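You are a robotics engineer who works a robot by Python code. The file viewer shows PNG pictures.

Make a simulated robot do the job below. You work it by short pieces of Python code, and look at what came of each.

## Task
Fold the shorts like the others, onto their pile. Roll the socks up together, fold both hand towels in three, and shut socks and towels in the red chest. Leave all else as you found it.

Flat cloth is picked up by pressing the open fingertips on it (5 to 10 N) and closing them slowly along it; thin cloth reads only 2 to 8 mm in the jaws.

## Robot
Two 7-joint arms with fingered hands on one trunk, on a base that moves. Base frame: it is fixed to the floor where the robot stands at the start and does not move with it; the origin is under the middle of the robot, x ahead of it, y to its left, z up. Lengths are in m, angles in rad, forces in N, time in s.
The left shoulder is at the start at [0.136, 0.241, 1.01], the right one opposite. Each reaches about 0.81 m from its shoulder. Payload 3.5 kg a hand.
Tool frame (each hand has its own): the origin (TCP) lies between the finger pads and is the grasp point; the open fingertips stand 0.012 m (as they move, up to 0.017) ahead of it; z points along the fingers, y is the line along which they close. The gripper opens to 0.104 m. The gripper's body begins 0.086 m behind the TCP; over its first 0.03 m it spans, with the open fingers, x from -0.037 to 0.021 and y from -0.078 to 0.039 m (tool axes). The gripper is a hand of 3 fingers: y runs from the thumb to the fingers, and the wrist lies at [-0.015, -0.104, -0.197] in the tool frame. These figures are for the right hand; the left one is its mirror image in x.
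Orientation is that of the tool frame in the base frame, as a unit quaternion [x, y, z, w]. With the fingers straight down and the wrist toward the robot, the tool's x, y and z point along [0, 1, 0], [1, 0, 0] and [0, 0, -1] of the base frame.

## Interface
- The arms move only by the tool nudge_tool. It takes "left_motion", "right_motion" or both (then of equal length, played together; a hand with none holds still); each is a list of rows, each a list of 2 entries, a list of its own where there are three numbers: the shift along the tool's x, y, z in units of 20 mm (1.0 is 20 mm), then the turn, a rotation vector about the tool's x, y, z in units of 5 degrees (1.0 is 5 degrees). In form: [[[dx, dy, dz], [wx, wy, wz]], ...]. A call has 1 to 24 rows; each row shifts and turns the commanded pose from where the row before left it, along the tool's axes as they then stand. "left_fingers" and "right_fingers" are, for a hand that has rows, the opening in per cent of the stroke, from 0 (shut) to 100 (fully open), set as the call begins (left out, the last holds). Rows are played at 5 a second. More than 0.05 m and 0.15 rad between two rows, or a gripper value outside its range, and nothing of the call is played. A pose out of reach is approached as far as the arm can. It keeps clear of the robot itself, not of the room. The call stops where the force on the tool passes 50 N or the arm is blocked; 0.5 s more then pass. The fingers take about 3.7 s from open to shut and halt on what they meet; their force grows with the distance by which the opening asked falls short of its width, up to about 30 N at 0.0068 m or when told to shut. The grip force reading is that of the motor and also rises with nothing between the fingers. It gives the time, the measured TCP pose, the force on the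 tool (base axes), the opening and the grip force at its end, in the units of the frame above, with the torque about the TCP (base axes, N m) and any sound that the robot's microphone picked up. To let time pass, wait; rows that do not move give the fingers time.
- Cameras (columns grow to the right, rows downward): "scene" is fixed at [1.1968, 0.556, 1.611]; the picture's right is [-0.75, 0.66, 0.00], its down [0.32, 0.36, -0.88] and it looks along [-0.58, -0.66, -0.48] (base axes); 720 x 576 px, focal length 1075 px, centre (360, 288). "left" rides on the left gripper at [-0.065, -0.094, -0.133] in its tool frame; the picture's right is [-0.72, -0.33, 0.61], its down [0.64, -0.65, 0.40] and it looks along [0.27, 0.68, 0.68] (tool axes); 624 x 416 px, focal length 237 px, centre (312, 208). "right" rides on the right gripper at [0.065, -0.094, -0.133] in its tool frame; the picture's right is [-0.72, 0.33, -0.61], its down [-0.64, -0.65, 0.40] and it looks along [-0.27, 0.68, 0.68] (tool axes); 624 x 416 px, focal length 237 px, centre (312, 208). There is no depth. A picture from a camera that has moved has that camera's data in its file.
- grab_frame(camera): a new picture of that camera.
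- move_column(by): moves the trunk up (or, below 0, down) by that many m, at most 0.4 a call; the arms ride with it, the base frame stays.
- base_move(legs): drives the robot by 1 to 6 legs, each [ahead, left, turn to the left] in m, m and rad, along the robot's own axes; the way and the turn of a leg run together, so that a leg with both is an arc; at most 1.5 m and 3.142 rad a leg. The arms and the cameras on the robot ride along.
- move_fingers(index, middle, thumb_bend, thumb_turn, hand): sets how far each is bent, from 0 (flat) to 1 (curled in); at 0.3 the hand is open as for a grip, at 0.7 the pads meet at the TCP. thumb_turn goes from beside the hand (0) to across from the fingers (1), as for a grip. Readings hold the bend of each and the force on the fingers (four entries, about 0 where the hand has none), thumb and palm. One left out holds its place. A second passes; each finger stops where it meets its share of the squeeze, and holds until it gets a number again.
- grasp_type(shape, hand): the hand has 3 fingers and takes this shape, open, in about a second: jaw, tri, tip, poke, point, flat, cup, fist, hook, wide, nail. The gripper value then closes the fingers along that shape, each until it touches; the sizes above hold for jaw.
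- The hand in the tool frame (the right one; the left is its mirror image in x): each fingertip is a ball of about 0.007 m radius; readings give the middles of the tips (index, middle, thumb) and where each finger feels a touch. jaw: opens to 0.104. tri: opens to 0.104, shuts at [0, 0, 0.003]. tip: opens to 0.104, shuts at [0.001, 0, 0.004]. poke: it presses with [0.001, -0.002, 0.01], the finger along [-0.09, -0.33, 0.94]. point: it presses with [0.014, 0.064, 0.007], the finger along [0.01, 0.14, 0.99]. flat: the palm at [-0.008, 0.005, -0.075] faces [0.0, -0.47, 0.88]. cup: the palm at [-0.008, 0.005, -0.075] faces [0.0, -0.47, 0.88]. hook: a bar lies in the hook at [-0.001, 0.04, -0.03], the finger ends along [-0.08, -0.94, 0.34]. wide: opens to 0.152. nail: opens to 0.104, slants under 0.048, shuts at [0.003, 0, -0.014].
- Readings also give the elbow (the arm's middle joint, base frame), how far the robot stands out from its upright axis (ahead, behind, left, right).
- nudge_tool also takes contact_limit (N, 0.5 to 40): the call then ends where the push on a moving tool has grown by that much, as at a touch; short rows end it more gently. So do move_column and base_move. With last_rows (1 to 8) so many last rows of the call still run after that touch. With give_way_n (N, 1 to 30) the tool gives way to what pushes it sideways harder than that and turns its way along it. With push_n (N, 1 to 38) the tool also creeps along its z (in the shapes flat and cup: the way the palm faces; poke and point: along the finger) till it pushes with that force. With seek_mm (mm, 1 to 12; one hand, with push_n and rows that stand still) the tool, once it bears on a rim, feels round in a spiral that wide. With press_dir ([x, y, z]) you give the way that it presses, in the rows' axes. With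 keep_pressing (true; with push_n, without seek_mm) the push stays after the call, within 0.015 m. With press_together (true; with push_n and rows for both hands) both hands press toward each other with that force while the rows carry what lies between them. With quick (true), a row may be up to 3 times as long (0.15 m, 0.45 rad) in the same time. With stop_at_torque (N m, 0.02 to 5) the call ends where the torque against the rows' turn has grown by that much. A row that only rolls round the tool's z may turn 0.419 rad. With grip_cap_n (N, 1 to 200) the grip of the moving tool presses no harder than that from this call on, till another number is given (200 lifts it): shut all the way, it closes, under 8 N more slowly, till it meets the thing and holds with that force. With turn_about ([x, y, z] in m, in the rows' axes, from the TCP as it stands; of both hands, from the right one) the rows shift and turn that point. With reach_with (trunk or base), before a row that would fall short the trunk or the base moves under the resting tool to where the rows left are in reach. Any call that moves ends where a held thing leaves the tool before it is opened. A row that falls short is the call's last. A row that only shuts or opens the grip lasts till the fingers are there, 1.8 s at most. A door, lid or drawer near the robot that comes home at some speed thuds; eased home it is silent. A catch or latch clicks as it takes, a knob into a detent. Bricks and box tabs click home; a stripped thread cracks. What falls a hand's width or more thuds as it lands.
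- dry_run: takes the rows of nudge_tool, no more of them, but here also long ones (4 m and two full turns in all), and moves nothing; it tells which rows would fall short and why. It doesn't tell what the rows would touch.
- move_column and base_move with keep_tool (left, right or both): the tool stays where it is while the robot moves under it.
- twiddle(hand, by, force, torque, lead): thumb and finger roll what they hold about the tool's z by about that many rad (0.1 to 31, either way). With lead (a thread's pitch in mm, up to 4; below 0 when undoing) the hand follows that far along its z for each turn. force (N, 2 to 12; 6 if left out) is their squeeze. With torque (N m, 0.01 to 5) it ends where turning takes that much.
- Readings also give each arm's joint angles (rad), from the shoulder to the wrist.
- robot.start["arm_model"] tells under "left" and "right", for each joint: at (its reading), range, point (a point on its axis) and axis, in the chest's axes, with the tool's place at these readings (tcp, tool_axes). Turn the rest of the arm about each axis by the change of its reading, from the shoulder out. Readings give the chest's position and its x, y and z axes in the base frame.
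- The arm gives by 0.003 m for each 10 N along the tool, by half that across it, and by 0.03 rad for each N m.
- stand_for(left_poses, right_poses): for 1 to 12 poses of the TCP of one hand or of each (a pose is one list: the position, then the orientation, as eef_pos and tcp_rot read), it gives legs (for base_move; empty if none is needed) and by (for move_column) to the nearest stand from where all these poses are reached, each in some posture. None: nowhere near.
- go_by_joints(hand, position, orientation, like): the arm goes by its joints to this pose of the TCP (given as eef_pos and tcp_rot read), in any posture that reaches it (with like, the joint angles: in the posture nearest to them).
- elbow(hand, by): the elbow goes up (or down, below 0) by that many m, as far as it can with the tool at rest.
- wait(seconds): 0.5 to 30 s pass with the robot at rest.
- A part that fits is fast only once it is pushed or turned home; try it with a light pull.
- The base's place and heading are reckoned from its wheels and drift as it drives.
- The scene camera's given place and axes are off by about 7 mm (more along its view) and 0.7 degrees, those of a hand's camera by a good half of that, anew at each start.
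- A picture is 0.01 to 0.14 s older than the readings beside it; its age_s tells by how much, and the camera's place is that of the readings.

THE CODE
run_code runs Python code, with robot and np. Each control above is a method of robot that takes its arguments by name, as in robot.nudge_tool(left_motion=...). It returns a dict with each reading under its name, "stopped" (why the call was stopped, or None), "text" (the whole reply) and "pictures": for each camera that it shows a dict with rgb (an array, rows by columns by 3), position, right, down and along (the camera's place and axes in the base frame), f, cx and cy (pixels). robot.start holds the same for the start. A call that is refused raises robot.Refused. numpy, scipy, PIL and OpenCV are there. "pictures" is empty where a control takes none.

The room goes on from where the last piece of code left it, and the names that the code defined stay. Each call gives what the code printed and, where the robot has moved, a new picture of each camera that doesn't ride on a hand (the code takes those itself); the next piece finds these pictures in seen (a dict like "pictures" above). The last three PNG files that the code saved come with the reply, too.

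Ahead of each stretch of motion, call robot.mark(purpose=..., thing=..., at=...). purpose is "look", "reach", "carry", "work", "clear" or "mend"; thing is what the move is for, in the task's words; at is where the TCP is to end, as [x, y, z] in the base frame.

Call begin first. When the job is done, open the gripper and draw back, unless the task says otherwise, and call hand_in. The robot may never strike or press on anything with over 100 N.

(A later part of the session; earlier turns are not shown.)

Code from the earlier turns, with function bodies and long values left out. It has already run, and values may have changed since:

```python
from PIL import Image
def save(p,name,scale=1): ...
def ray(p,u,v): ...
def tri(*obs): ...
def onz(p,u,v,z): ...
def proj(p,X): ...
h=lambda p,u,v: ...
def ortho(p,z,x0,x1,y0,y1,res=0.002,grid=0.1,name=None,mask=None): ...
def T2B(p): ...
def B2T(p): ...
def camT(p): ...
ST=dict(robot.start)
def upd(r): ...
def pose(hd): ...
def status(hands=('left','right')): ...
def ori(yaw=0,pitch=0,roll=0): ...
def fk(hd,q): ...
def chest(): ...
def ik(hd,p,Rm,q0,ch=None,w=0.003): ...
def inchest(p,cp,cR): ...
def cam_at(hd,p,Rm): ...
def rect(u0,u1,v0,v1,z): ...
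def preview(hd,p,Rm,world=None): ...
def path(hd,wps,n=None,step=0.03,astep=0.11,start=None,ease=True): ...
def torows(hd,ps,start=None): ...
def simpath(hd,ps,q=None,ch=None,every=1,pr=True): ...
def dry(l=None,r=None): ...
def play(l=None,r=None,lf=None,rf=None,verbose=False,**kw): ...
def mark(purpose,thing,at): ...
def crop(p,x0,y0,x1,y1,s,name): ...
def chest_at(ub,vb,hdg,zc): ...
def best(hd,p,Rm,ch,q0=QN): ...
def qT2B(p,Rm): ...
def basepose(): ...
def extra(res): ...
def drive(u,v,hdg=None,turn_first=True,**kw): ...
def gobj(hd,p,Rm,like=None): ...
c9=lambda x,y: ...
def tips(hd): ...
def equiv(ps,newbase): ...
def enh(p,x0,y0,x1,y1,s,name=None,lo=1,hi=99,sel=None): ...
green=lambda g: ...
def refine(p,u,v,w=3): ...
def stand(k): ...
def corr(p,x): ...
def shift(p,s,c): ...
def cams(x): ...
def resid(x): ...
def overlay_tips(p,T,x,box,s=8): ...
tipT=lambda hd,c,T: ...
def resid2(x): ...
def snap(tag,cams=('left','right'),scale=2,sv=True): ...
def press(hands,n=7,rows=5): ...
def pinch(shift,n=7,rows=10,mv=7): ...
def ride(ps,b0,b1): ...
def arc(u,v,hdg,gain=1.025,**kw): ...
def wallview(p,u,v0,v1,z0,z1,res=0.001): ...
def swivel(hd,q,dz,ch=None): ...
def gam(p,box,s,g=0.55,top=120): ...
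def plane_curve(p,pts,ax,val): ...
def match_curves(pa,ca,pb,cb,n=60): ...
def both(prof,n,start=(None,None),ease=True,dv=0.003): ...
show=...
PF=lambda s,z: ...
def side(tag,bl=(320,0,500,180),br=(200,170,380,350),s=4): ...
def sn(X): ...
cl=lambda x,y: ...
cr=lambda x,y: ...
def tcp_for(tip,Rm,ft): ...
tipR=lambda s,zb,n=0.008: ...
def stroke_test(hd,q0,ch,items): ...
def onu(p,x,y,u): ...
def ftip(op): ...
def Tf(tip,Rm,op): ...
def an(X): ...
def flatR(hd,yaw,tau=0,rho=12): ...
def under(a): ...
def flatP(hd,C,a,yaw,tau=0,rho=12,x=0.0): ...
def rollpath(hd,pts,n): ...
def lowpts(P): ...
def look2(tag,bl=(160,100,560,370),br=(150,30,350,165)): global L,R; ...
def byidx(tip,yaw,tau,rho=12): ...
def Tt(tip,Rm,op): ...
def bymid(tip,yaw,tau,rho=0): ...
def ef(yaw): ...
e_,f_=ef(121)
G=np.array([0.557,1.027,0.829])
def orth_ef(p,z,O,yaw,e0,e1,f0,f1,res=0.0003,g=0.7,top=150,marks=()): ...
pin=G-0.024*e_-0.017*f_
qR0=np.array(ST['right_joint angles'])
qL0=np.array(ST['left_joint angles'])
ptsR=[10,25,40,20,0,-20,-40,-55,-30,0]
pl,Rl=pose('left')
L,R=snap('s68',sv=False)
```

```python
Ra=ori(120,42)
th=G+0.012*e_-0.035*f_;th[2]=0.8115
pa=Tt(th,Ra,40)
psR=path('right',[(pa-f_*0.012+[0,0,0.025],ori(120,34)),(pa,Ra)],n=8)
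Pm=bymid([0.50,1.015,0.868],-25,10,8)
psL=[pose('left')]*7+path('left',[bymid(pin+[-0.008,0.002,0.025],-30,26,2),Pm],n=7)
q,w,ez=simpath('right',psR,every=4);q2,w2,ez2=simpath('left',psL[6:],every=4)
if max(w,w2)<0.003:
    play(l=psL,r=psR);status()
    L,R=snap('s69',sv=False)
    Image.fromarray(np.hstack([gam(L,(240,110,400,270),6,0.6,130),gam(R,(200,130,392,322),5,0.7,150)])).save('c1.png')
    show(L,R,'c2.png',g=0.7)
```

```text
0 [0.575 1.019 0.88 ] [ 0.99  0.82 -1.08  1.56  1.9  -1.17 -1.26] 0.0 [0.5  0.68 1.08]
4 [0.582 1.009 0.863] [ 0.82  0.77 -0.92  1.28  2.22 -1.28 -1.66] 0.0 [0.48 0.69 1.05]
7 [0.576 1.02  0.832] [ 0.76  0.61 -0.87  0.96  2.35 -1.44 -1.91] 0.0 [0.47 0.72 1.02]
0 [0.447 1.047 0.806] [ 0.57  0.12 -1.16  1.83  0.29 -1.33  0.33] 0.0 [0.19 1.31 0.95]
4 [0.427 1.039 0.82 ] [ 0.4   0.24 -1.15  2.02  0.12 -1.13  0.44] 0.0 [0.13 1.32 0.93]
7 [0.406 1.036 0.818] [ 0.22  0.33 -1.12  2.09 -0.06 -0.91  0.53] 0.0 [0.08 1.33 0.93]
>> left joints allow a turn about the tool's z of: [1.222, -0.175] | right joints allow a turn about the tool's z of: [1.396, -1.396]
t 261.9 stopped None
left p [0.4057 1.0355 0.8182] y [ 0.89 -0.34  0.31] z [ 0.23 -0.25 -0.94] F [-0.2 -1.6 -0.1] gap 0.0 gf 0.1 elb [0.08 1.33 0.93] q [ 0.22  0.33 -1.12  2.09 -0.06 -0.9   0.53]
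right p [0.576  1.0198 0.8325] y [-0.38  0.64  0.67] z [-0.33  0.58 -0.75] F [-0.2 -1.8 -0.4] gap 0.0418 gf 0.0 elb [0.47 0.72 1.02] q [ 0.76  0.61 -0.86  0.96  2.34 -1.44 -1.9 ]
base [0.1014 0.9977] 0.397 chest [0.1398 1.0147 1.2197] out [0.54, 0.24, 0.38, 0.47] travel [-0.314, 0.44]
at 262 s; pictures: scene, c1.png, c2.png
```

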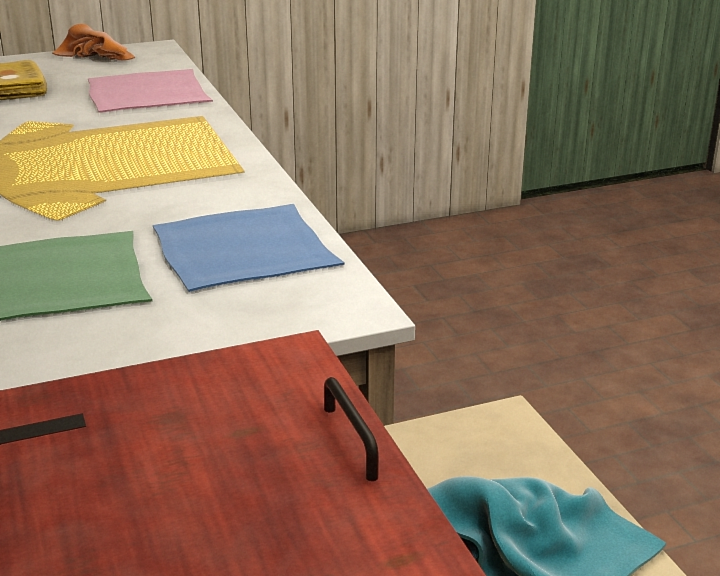

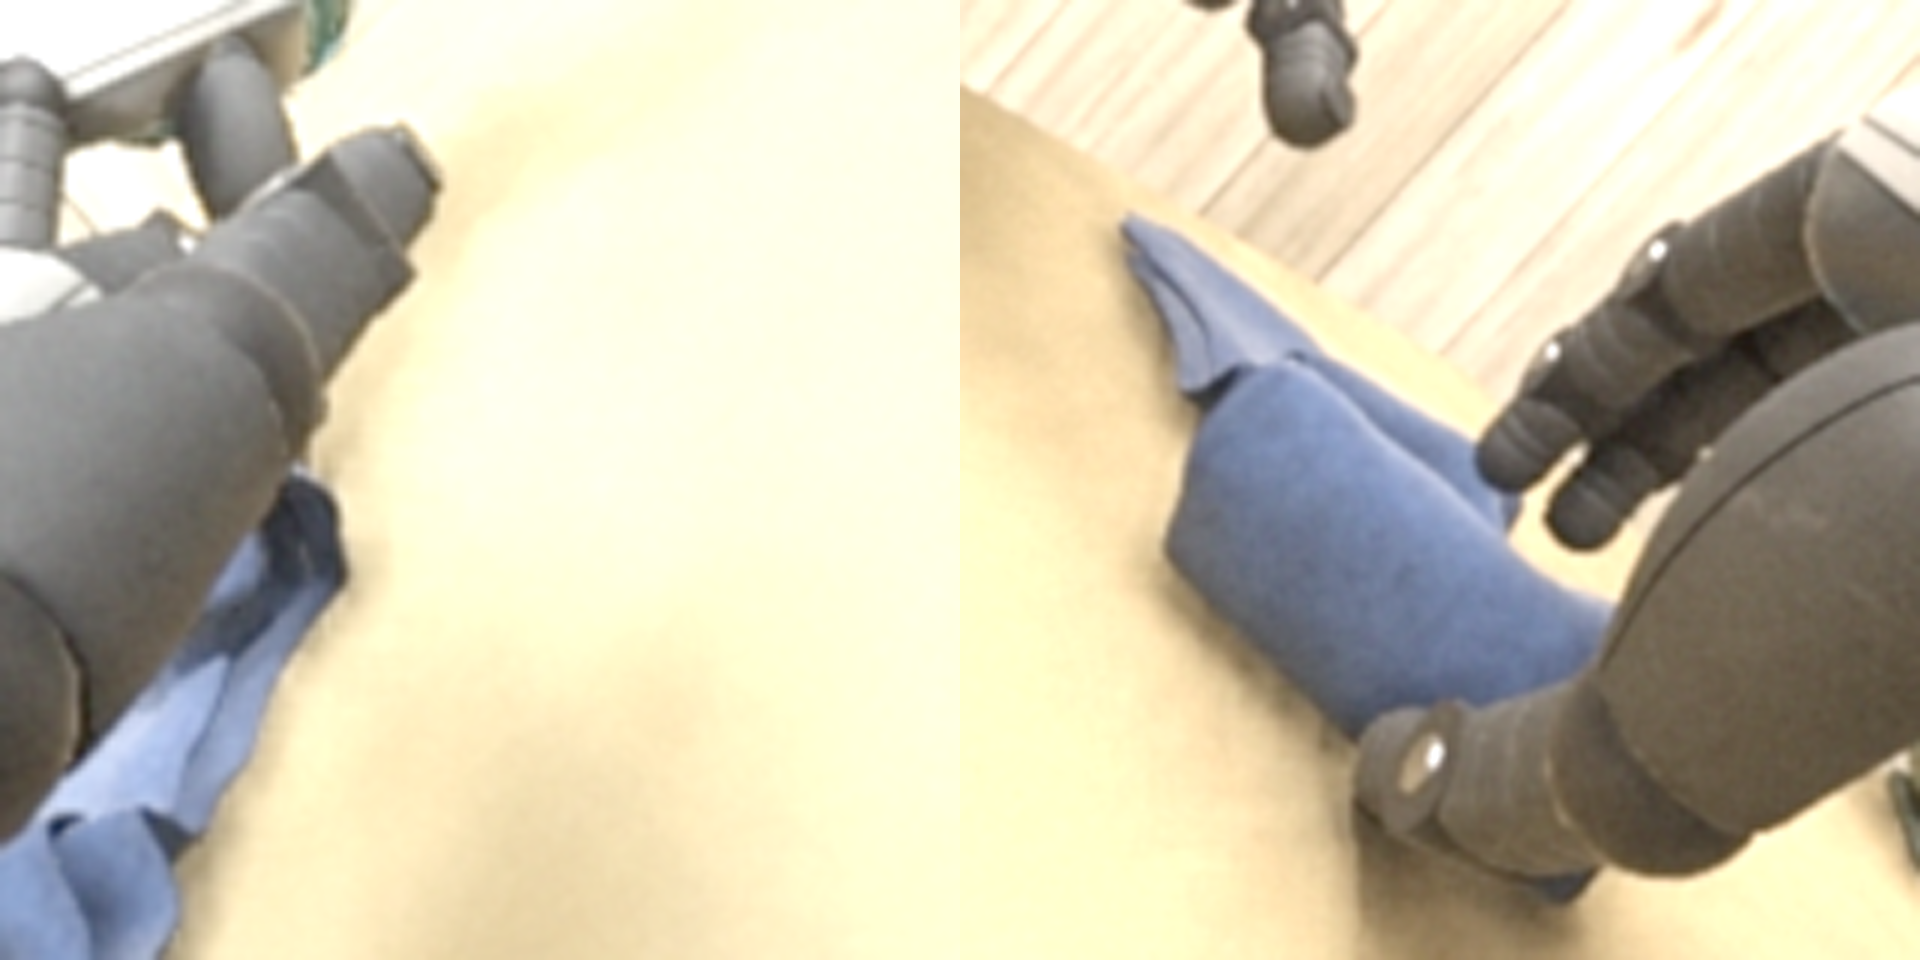

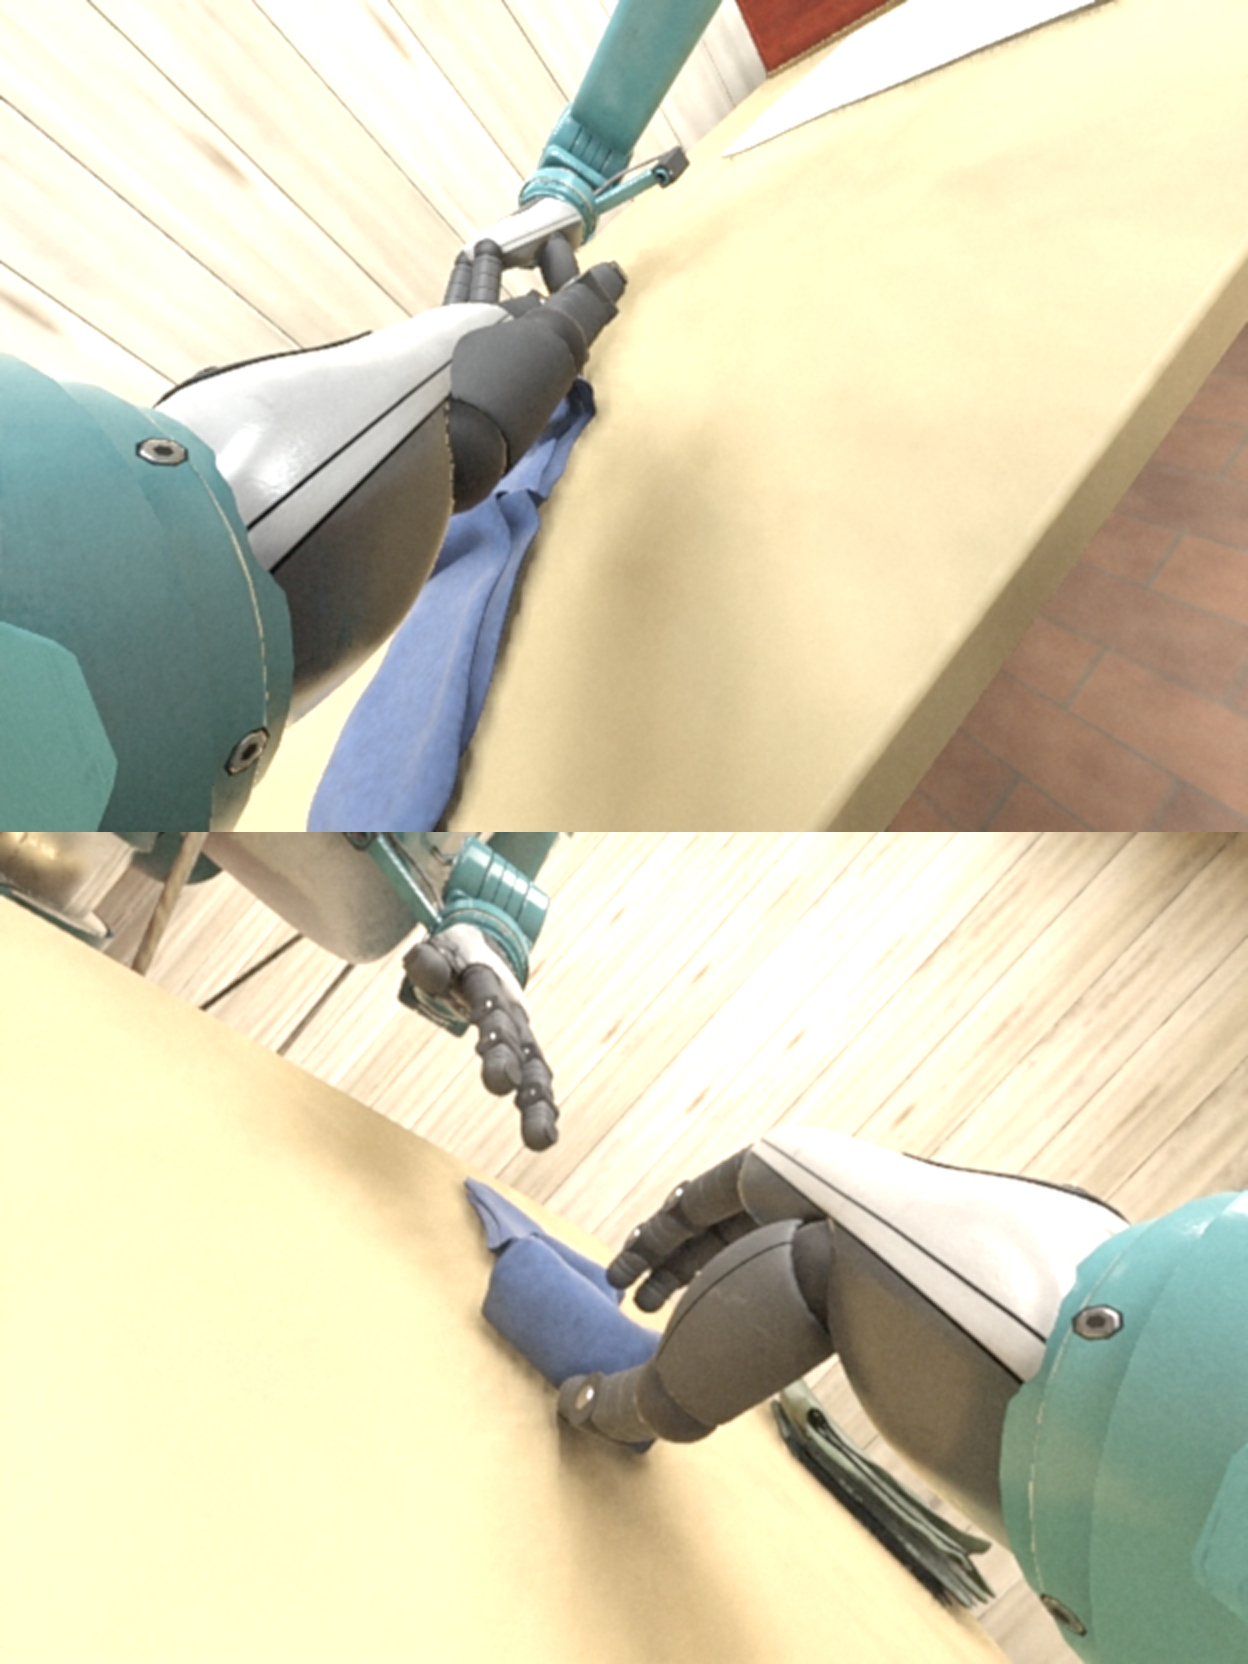

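```python
Pm=bymid([0.505,1.04,0.905],-20,2,14)
psL=path('left',[Pm],n=4);q2,w2,ez2=simpath('left',psL,every=4)
mark('look','socks',Pm[0]);play(l=psL);status(['left'])
L,R=snap('s70',sv=False)
uv,_=proj(L,np.array([G+[0,0,-0.01]]));print(uv,L['position']);x,y=uv[0].astype(int)
Image.fromarray(gam(L,(x-60,y-50,x+50,y+60),10,0.6,130)).save('c1.png')
```

```text
0 [0.408 1.037 0.824] [ 0.2   0.34 -1.1   2.1  -0.08 -0.86  0.55] 0.0 [0.07 1.33 0.93]
3 [0.414 1.044 0.845] [ 0.12  0.35 -1.04  2.14 -0.15 -0.75  0.63] 0.0 [0.05 1.32 0.93]
>> left joints allow a turn about the tool's z of: [4.363, 0.0]
t 263.3 stopped None
left p [0.4148 1.0447 0.8449] y [ 0.88 -0.2   0.42] z [ 0.34 -0.35 -0.87] F [-0.9 -1.5  0.4] gap 0.0 gf 0.1 elb [0.05 1.32 0.93] q [ 0.12  0.35 -1.04  2.14 -0.14 -0.76  0.62]
base [0.1014 0.9977] 0.397 chest [0.14   1.0145 1.2197] out [0.54, 0.24, 0.39, 0.47] travel [-0.314, 0.44]
[[308.2569 216.9255]] [0.2641 1.0566 0.9392]
at 263 s; pictures: scene, c1.png
```

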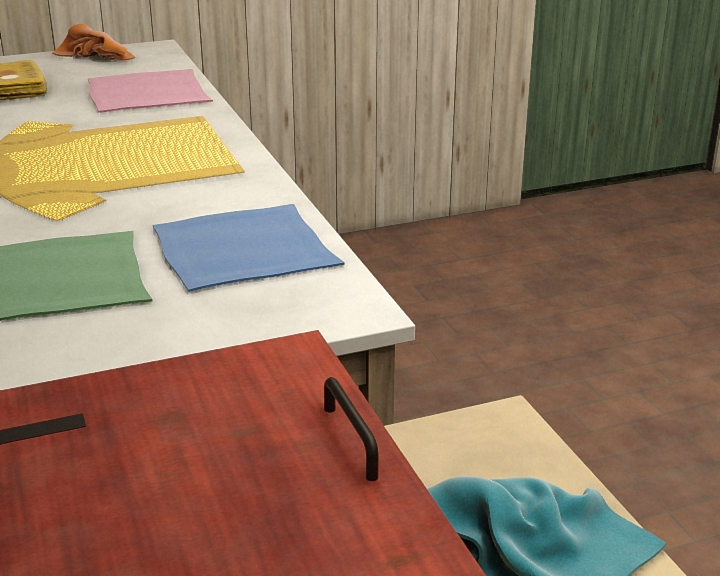

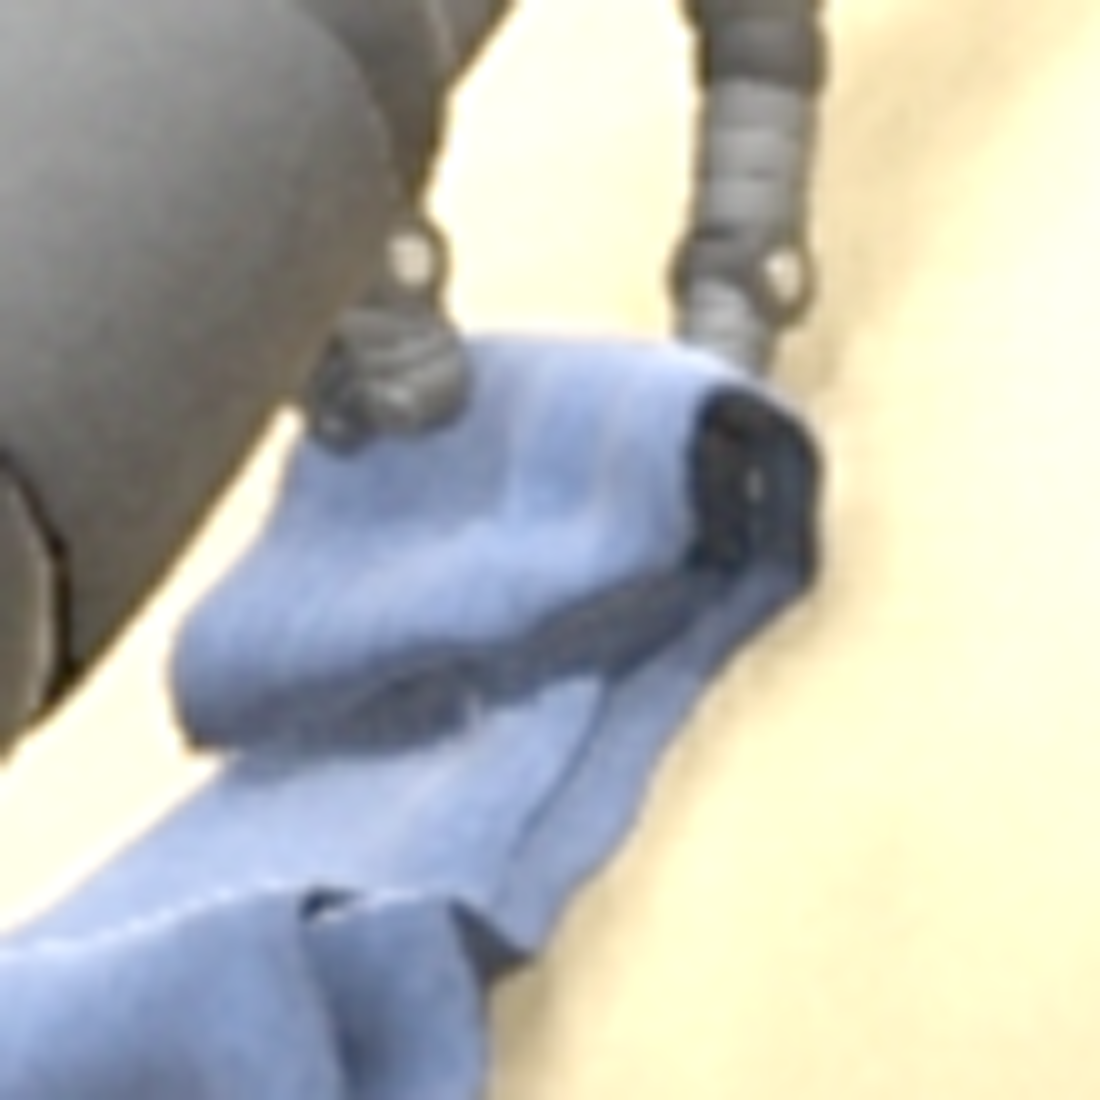

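```python
th=G+0.012*e_-0.032*f_;th[2]=0.8112
Ra=ori(119,46)
ps=[(Tt(th+f_*0.0012*k,Ra,max(0,40-5.4*k)),Ra) for k in range(1,9)];ps+=[ps[-1]]
mark('reach','socks',ps[-1][0]);play(r=ps,rf=0);status(['right']);print(tips('right'),ST['right_fingertips'])
L,R=snap('s71',sv=False)
a=np.hstack([gam(L,(248,166,358,276),6,0.6,130),gam(R,(220,160,385,325),4,0.7,150)]);Image.fromarray(a).save('c1.png')
```

```text
>> right joints allow a turn about the tool's z of: [1.396, -0.524]
t 265.5 stopped None
right p [0.5788 1.0164 0.8193] y [-0.33  0.61  0.72] z [-0.35  0.63 -0.69] F [ 0.4 -1.9  3.3] gap 0.0 gf 30.3 elb [0.47 0.74 1.01] q [ 0.75  0.54 -0.82  0.78  2.37 -1.54 -2.  ]
base [0.1015 0.9978] 0.397 chest [0.1399 1.0146 1.2197] out [0.53, 0.24, 0.39, 0.46] travel [-0.314, 0.44]
[[0.5697 1.0217 0.8215]
 [0.581  1.0282 0.8216]
 [0.5795 1.0121 0.8092]] [[0.0054, 0.0078, 0.005], [-0.0076, 0.008, 0.0051], [0.0014, -0.0102, 0.004]]
at 265 s; pictures: scene, c1.png
```

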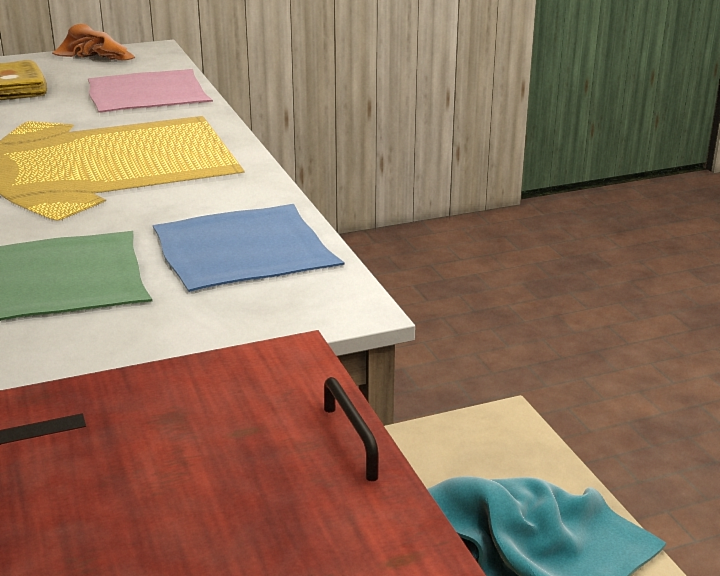

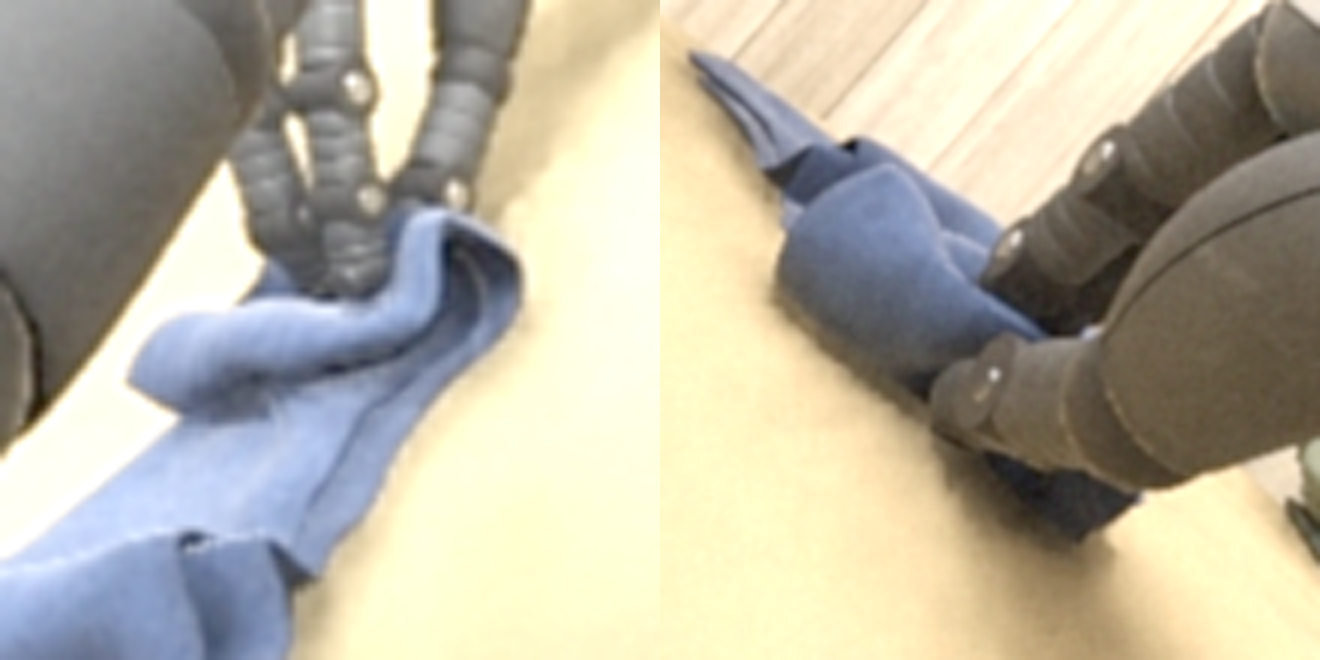

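```python
B0,_=pose('right');_,fd=ef(126)
def at(s,z): return np.array([B0[0],B0[1],0])+fd*s+[0,0,z]
wp=[(at(0.008,0.842),ori(121,28)),(at(0.030,0.860),ori(125,0)),(at(0.058,0.862),ori(130,-30)),(at(0.085,0.849),ori(134,-50)),(at(0.103,0.831),ori(137,-55))]
psR=path('right',wp,astep=0.125);print(len(psR))
Pm=bymid([0.465,1.025,0.90],-22,3,14)
psL=path('left',[Pm],n=5)
q,w,ez=simpath('right',psR,every=4);q2,w2,ez2=simpath('left',psL,every=4)
if max(w,w2)<0.003:
    mark('work','socks',psR[-1][0]);play(l=psL,r=psR);status()
    L,R=snap('s72',sv=False)
    uv,_=proj(L,np.array([at(0.08,0.815)]));x,y=uv[0].astype(int)
    Image.fromarray(np.hstack([gam(L,(x-65,y-60,x+65,y+70),6,0.6,130),gam(R,(200,150,395,345),4,0.7,150)])).save('c1.png')
```

```text
18
0 [0.578 1.017 0.822] [ 0.75  0.57 -0.83  0.85  2.35 -1.5  -1.97] 0.0 [0.47 0.73 1.01]
4 [0.572 1.026 0.848] [ 0.85  0.74 -0.97  1.36  2.05 -1.21 -1.54] 0.0 [0.48 0.7  1.05]
8 [0.559 1.044 0.861] [ 1.07  0.69 -1.19  1.64  1.57 -1.24 -1.02] 0.0 [0.51 0.73 1.08]
12 [0.544 1.065 0.862] [ 1.23  0.44 -1.41  1.68  1.22 -1.49 -0.67] 0.0 [0.53 0.81 1.1 ]
16 [0.522 1.095 0.838] [ 1.26  0.12 -1.64  1.5   1.   -1.67 -0.54] 0.0 [0.51 0.9  1.09]
17 [0.518 1.1   0.831] [ 1.25  0.08 -1.67  1.47  0.98 -1.67 -0.54] 0.0 [0.5  0.91 1.09]
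0 [0.408 1.043 0.844] [ 0.11  0.36 -1.04  2.15 -0.15 -0.76  0.62] 0.0 [0.04 1.33 0.93]
4 [0.374 1.032 0.842] [ 0.03  0.4  -1.07  2.21 -0.21 -0.75  0.62] 0.0 [0.02 1.33 0.93]
>> left hand out of reach, approached as far as the arm can: row 2 (row 2: the arm would meet the robot's body; short by 0.01 m and 0.0 rad) | left joints allow a turn about the tool's z of: [4.363, 0.0] | right joints allow a turn about the tool's z of: [1.222, -1.396]
t 266.3 stopped None
left p [0.4102 1.0433 0.8448] y [ 0.88 -0.2   0.43] z [ 0.34 -0.35 -0.87] F [-0.4 -1.7  0.7] gap 0.0 gf 0.1 elb [0.04 1.32 0.93] q [ 0.11  0.36 -1.04  2.15 -0.16 -0.76  0.62]
right p [0.5767 1.0178 0.8261] y [-0.37  0.66  0.65] z [-0.32  0.56 -0.76] F [-0.3 -1.6 -0.3] gap 0.0 gf 29.8 elb [0.47 0.72 1.02] q [ 0.76  0.62 -0.89  0.97  2.34 -1.42 -1.91]
base [0.1014 0.9977] 0.397 chest [0.1399 1.0147 1.2194] out [0.53, 0.24, 0.39, 0.47] travel [-0.314, 0.44]
at 266 s; pictures: scene, c1.png
```

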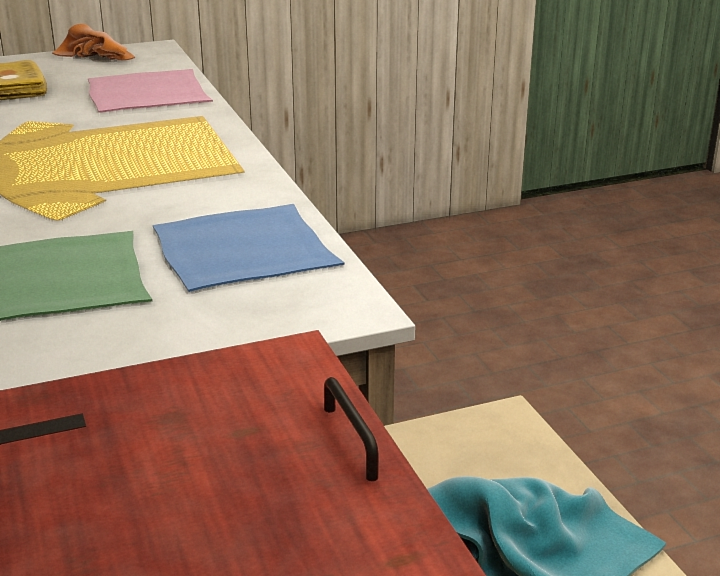

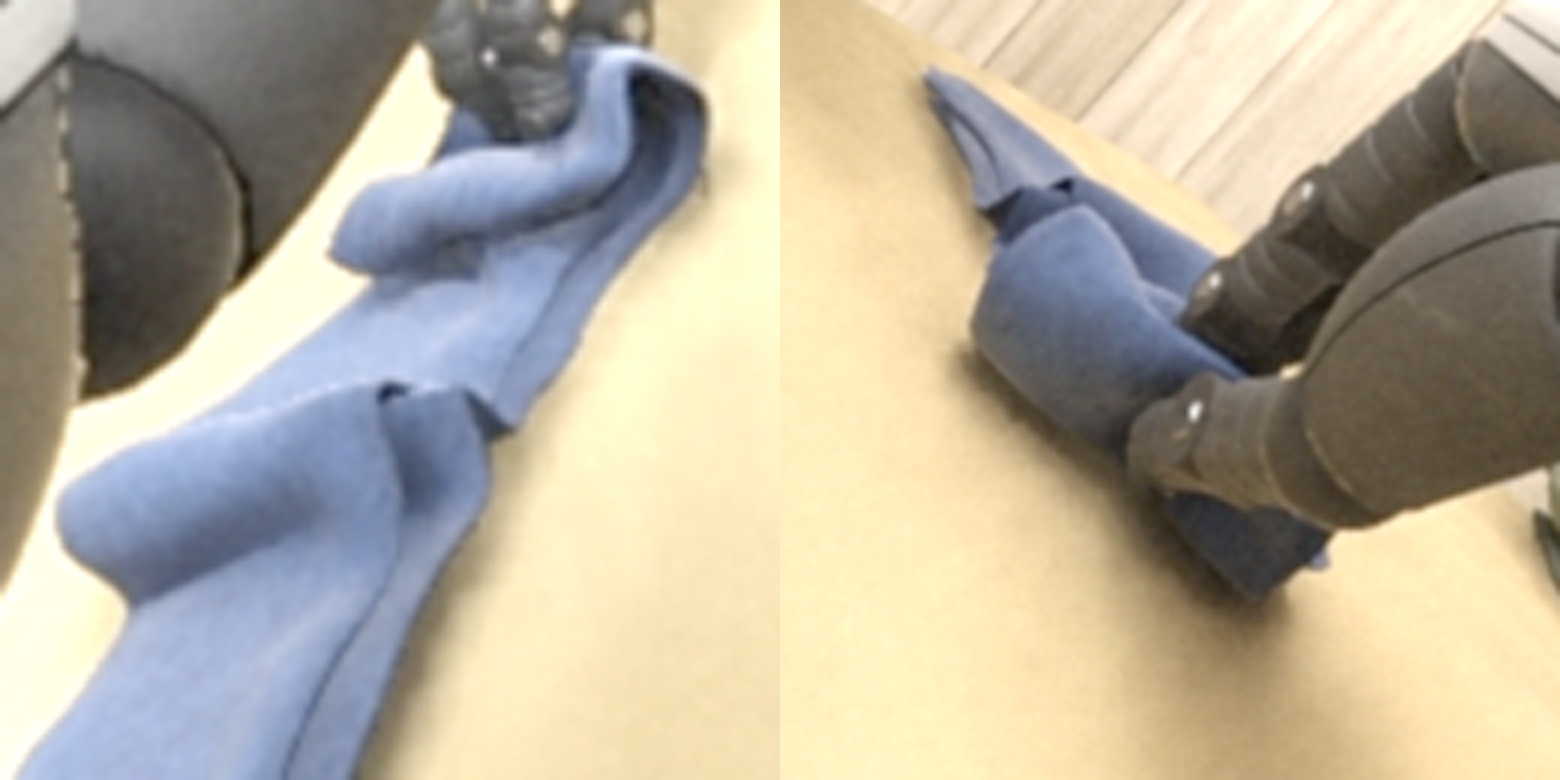

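```python
wp=[(at(-0.006,0.846),ori(121,22)),(at(-0.008,0.862),ori(124,-5)),(at(0.010,0.864),ori(128,-32)),(at(0.028,0.857),ori(131,-48))]
psR=path('right',wp,astep=0.125);print(len(psR))
Pm=bymid([0.445,1.07,0.905],-42,3,14)
psL=path('left',[bymid([0.485,1.075,0.905],-30,3,14),Pm],n=7)
q,w,ez=simpath('right',psR,every=4);q2,w2,ez2=simpath('left',psL,every=4)
t=robot.dry_run(left_motion=torows('left',psL+[psL[-1]]*(len(psR)-7)),right_motion=torows('right',psR))['text'];print(t)
if 'every row' in t:
    mark('work','socks',at(0.065,0.831));play(l=psL,r=psR);status()
    L,R=snap('s73',sv=False)
    uv,_=proj(L,np.array([at(0.06,0.815)]));x,y=uv[0].astype(int)
    Image.fromarray(np.hstack([gam(L,(x-65,y-60,x+65,y+70),6,0.6,130),gam(R,(200,100,395,295),4,0.7,150)])).save('c1.png')
    Image.fromarray(np.hstack([orth_ef(c,0.805,B0,126,-0.12,0.09,-0.06,0.30,res=0.0004) for c in (L,R)])).save('c2.png')
```

```text
15
0 [0.578 1.017 0.829] [ 0.77  0.65 -0.9   1.02  2.32 -1.38 -1.87] 0.0 [0.47 0.71 1.03]
4 [0.583 1.011 0.853] [ 0.94  0.79 -1.06  1.44  1.95 -1.19 -1.42] 0.0 [0.49 0.69 1.07]
8 [0.582 1.012 0.863] [ 1.15  0.72 -1.26  1.66  1.49 -1.3  -0.96] 0.0 [0.52 0.72 1.1 ]
12 [0.567 1.032 0.861] [ 1.28  0.46 -1.49  1.68  1.15 -1.57 -0.64] 0.0 [0.53 0.8  1.11]
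14 [0.562 1.039 0.857] [ 1.29  0.37 -1.55  1.65  1.08 -1.64 -0.59] 0.0 [0.53 0.83 1.1 ]
0 [0.409 1.057 0.845] [ 0.15  0.42 -1.04  2.17 -0.07 -0.73  0.61] 0.0 [0.05 1.35 0.93]
4 [0.381 1.104 0.847] [ 0.41  0.74 -1.17  2.2   0.35 -0.51  0.5 ] 0.0 [0.07 1.45 0.99]
6 [0.362 1.108 0.847] [ 0.52  0.82 -1.29  2.21  0.48 -0.42  0.41] 0.0 [0.08 1.47 1.01]
every row is in reach
left fingertips at the last pose, as now bent (base frame): [[0.754, 0.857, 0.911], [0.778, 0.858, 0.904], [0.707, 0.883, 0.921]]
right fingertips at the last pose, as now bent (base frame): [[0.872, 0.79, 0.848], [0.883, 0.794, 0.848], [0.881, 0.781, 0.862]]
>> left joints allow a turn about the tool's z of: [4.014, -0.349] | right joints allow a turn about the tool's z of: [1.745, -1.745]
t 269.7 stopped None
left p [0.3618 1.1079 0.8468] y [ 0.75 -0.52  0.41] z [ 0.17 -0.44 -0.88] F [ 0.3 -0.6  0.8] gap 0.0 gf 0.0 elb [0.07 1.47 1.01] q [ 0.52  0.82 -1.29  2.21  0.47 -0.42  0.42]
right p [0.5626 1.0398 0.8574] y [-0.44  0.51 -0.74] z [ 0.49 -0.56 -0.67] F [ 0.1 -0.1 -0.4] gap 0.0 gf 30.3 elb [0.53 0.83 1.11] q [ 1.3   0.37 -1.57  1.65  1.09 -1.62 -0.58]
base [0.1014 0.9977] 0.397 chest [0.1398 1.0147 1.2201] out [0.48, 0.24, 0.51, 0.38] travel [-0.314, 0.44]
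at 270 s; pictures: scene, c1.png, c2.png
```

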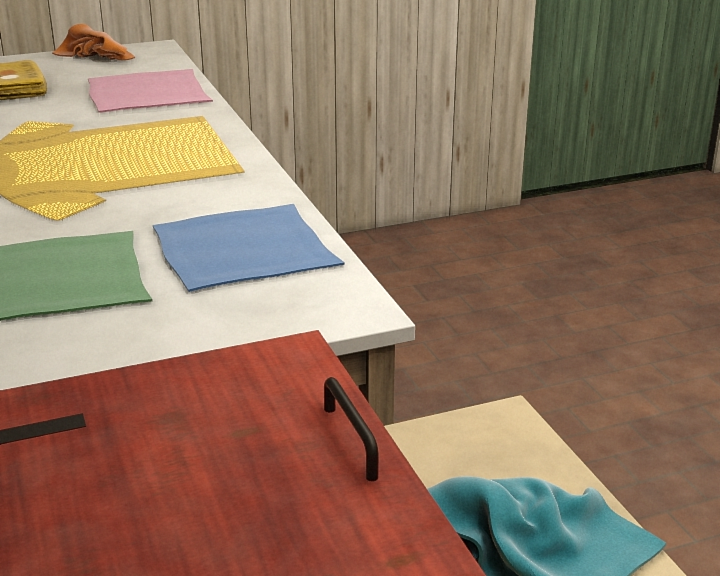

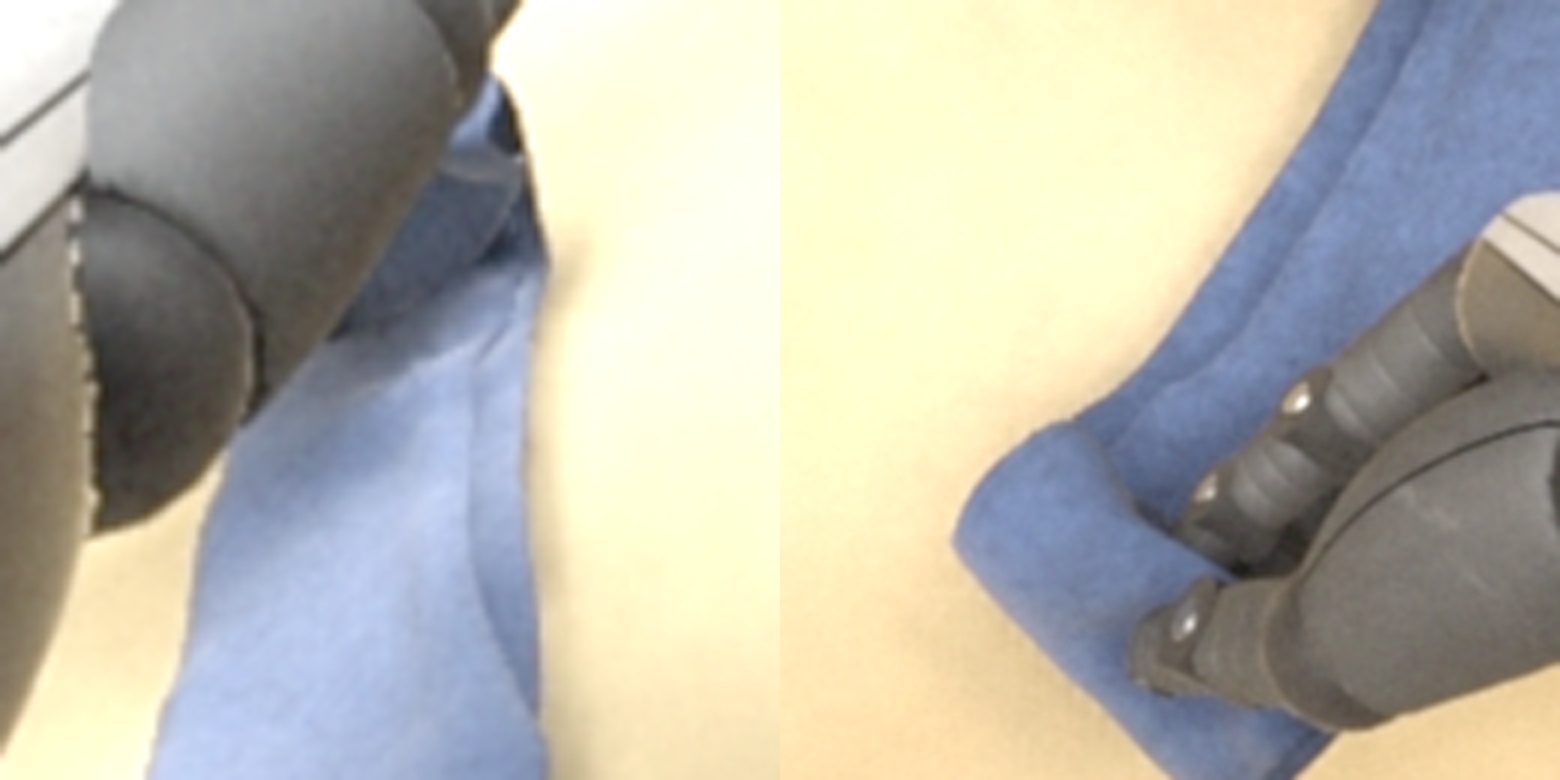

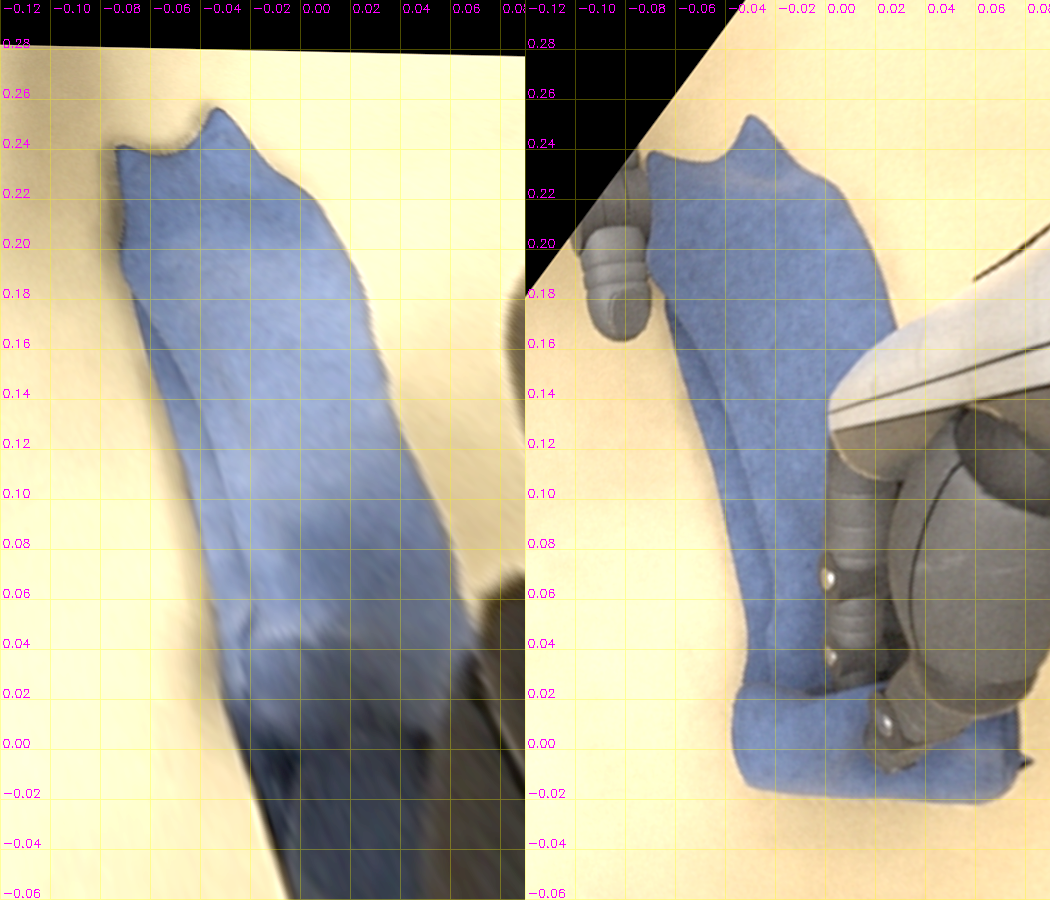

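```python
ed,fd=ef(126)
wp=[(at(0.05,0.848)+ed*0.002,ori(135,-53)),(at(0.068,0.829)+ed*0.002,ori(138,-54))]
psR=path('right',wp,n=6)
play(r=psR);status(['right'])
L,R=snap('s74',sv=False)
uv,_=proj(L,np.array([at(0.06,0.815)]));x,y=uv[0].astype(int)
Image.fromarray(np.hstack([gam(L,(x-65,y-60,x+65,y+70),6,0.6,130),gam(R,(200,150,395,345),4,0.7,150)])).save('c1.png')
Image.fromarray(np.hstack([orth_ef(c,z,B0,126,-0.12,0.09,-0.06,0.30,res=0.0004) for c,z in ((L,0.805),(R,0.818))])).save('c2.png')
```

```text
>> right joints allow a turn about the tool's z of: [1.047, -1.222]
t 271.5 stopped None
right p [0.5399 1.0723 0.8284] y [-0.44  0.4  -0.81] z [ 0.6  -0.54 -0.59] F [-0.   0.1 -0.4] gap 0.0 gf 29.7 elb [0.52 0.88 1.09] q [ 1.28  0.19 -1.69  1.54  1.   -1.62 -0.58]
base [0.1014 0.9977] 0.397 chest [0.1397 1.0144 1.2203] out [0.46, 0.24, 0.51, 0.33] travel [-0.314, 0.44]
at 271 s; pictures: scene, c1.png, c2.png
```

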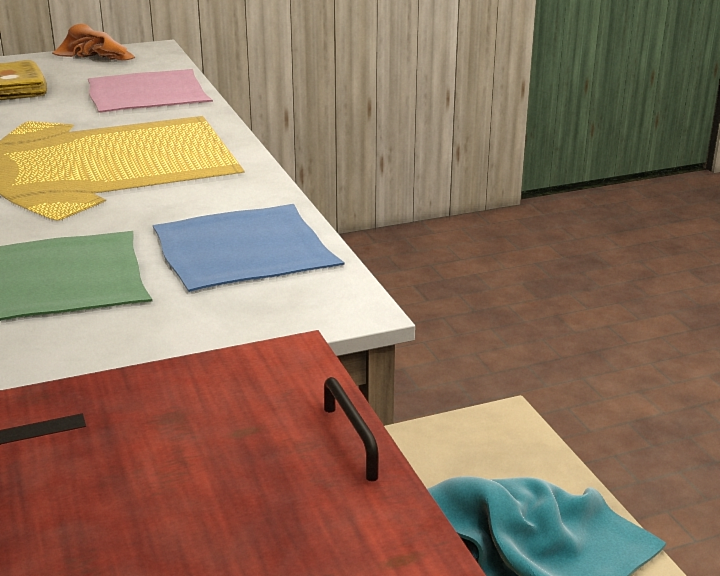

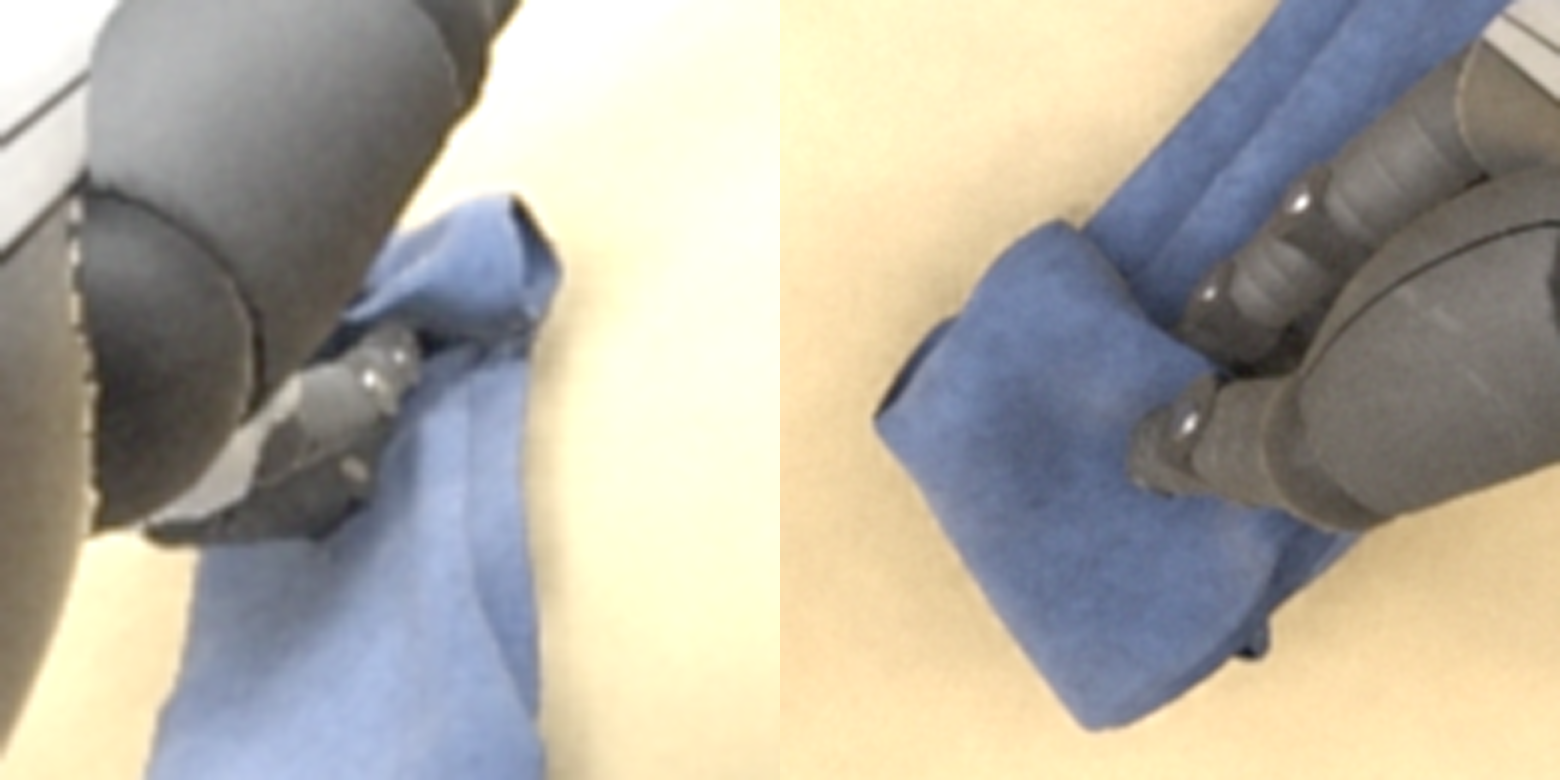

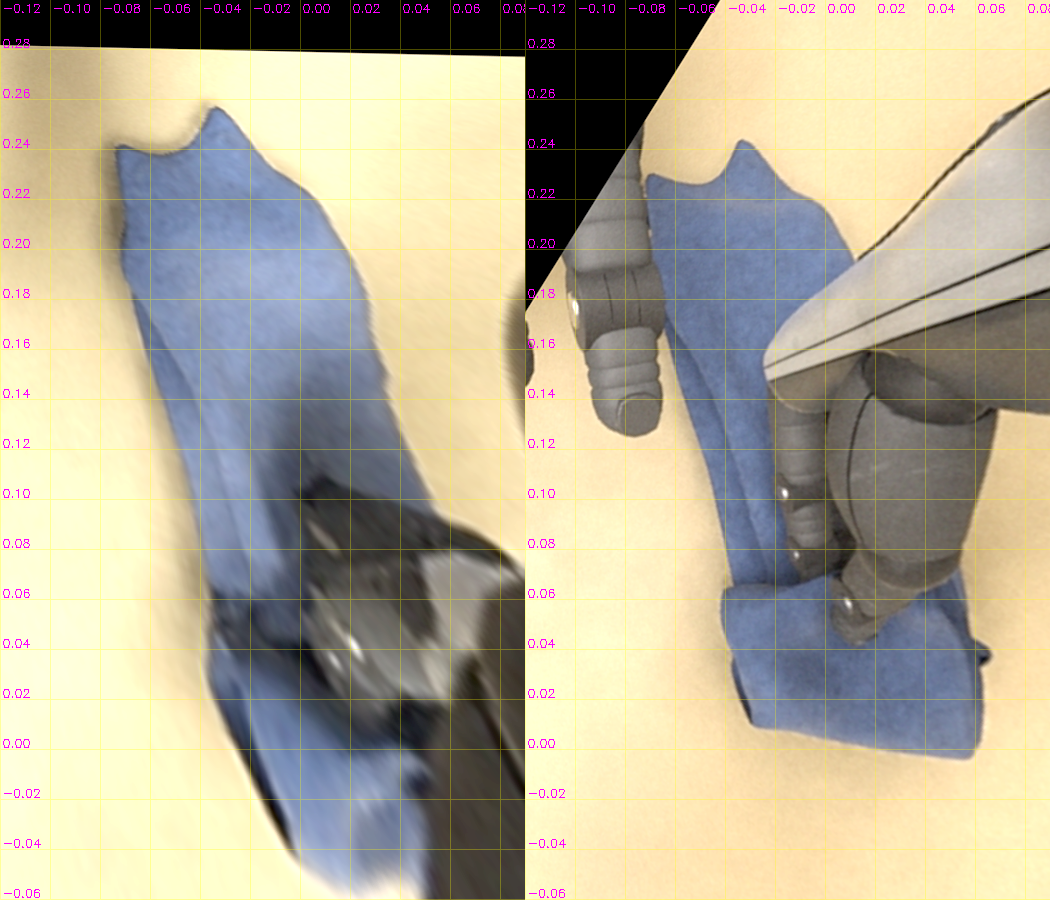

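```python
p1,R1=pose('right');y=R1[:,1];e1,f1=ef(138)
ps2=[(p1-y*0.0125*k/5,R1) for k in range(1,6)];p2=ps2[-1][0]
p3=p2+f1*0.024+[0,0,0.002]
ps3=path('right',[(p3,R1),(p3+[0,0,0.03],ori(135,-38)),(at(0.03,0.885)+ed*0.012,ori(124,8))],start=(p2,R1),n=13)
q,w,ez=simpath('right',ps2+ps3,every=5)
mark('clear','socks',ps3[-1][0]);play(r=ps2+ps3,rf=24);status(['right'])
L,R=snap('s75',sv=False)
Image.fromarray(np.hstack([gam(L,(x-65,y0-60,x+65,y0+70),6,0.6,130) for x,y0 in [proj(L,np.array([at(0.04,0.815)]))[0][0].astype(int)]]+[gam(R,(200,130,395,325),4,0.7,150)])).save('c1.png')
Image.fromarray(np.hstack([orth_ef(c,z,B0,126,-0.12,0.09,-0.06,0.30,res=0.0004) for c,z in ((L,0.805),(R,0.812))])).save('c2.png')
```

```text
0 [0.541 1.071 0.83 ] [ 1.28  0.2  -1.68  1.55  1.01 -1.62 -0.59] 0.0 [0.52 0.88 1.1 ]
5 [0.535 1.077 0.839] [ 1.29  0.18 -1.67  1.56  1.02 -1.65 -0.57] 0.0 [0.52 0.88 1.1 ]
10 [0.53  1.081 0.876] [ 1.26  0.43 -1.41  1.71  1.27 -1.47 -0.68] 0.0 [0.53 0.81 1.1 ]
15 [0.56  1.056 0.885] [ 1.07  0.69 -1.13  1.61  1.68 -1.24 -1.08] 0.0 [0.51 0.72 1.08]
17 [0.571 1.048 0.885] [ 1.02  0.72 -1.07  1.54  1.8  -1.23 -1.2 ] 0.0 [0.51 0.71 1.08]
>> right joints allow a turn about the tool's z of: [3.491, -2.269]
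t 275.6 stopped None
right p [0.5714 1.0482 0.8853] y [-0.55  0.82  0.13] z [-0.07  0.11 -0.99] F [-0.5 -0.1  0.2] gap 0.0265 gf 0.1 elb [0.51 0.71 1.08] q [ 1.03  0.72 -1.08  1.54  1.8  -1.23 -1.2 ]
base [0.1014 0.9977] 0.397 chest [0.1397 1.0145 1.2203] out [0.54, 0.24, 0.51, 0.5] travel [-0.314, 0.44]
at 276 s; pictures: scene, c1.png, c2.png
```

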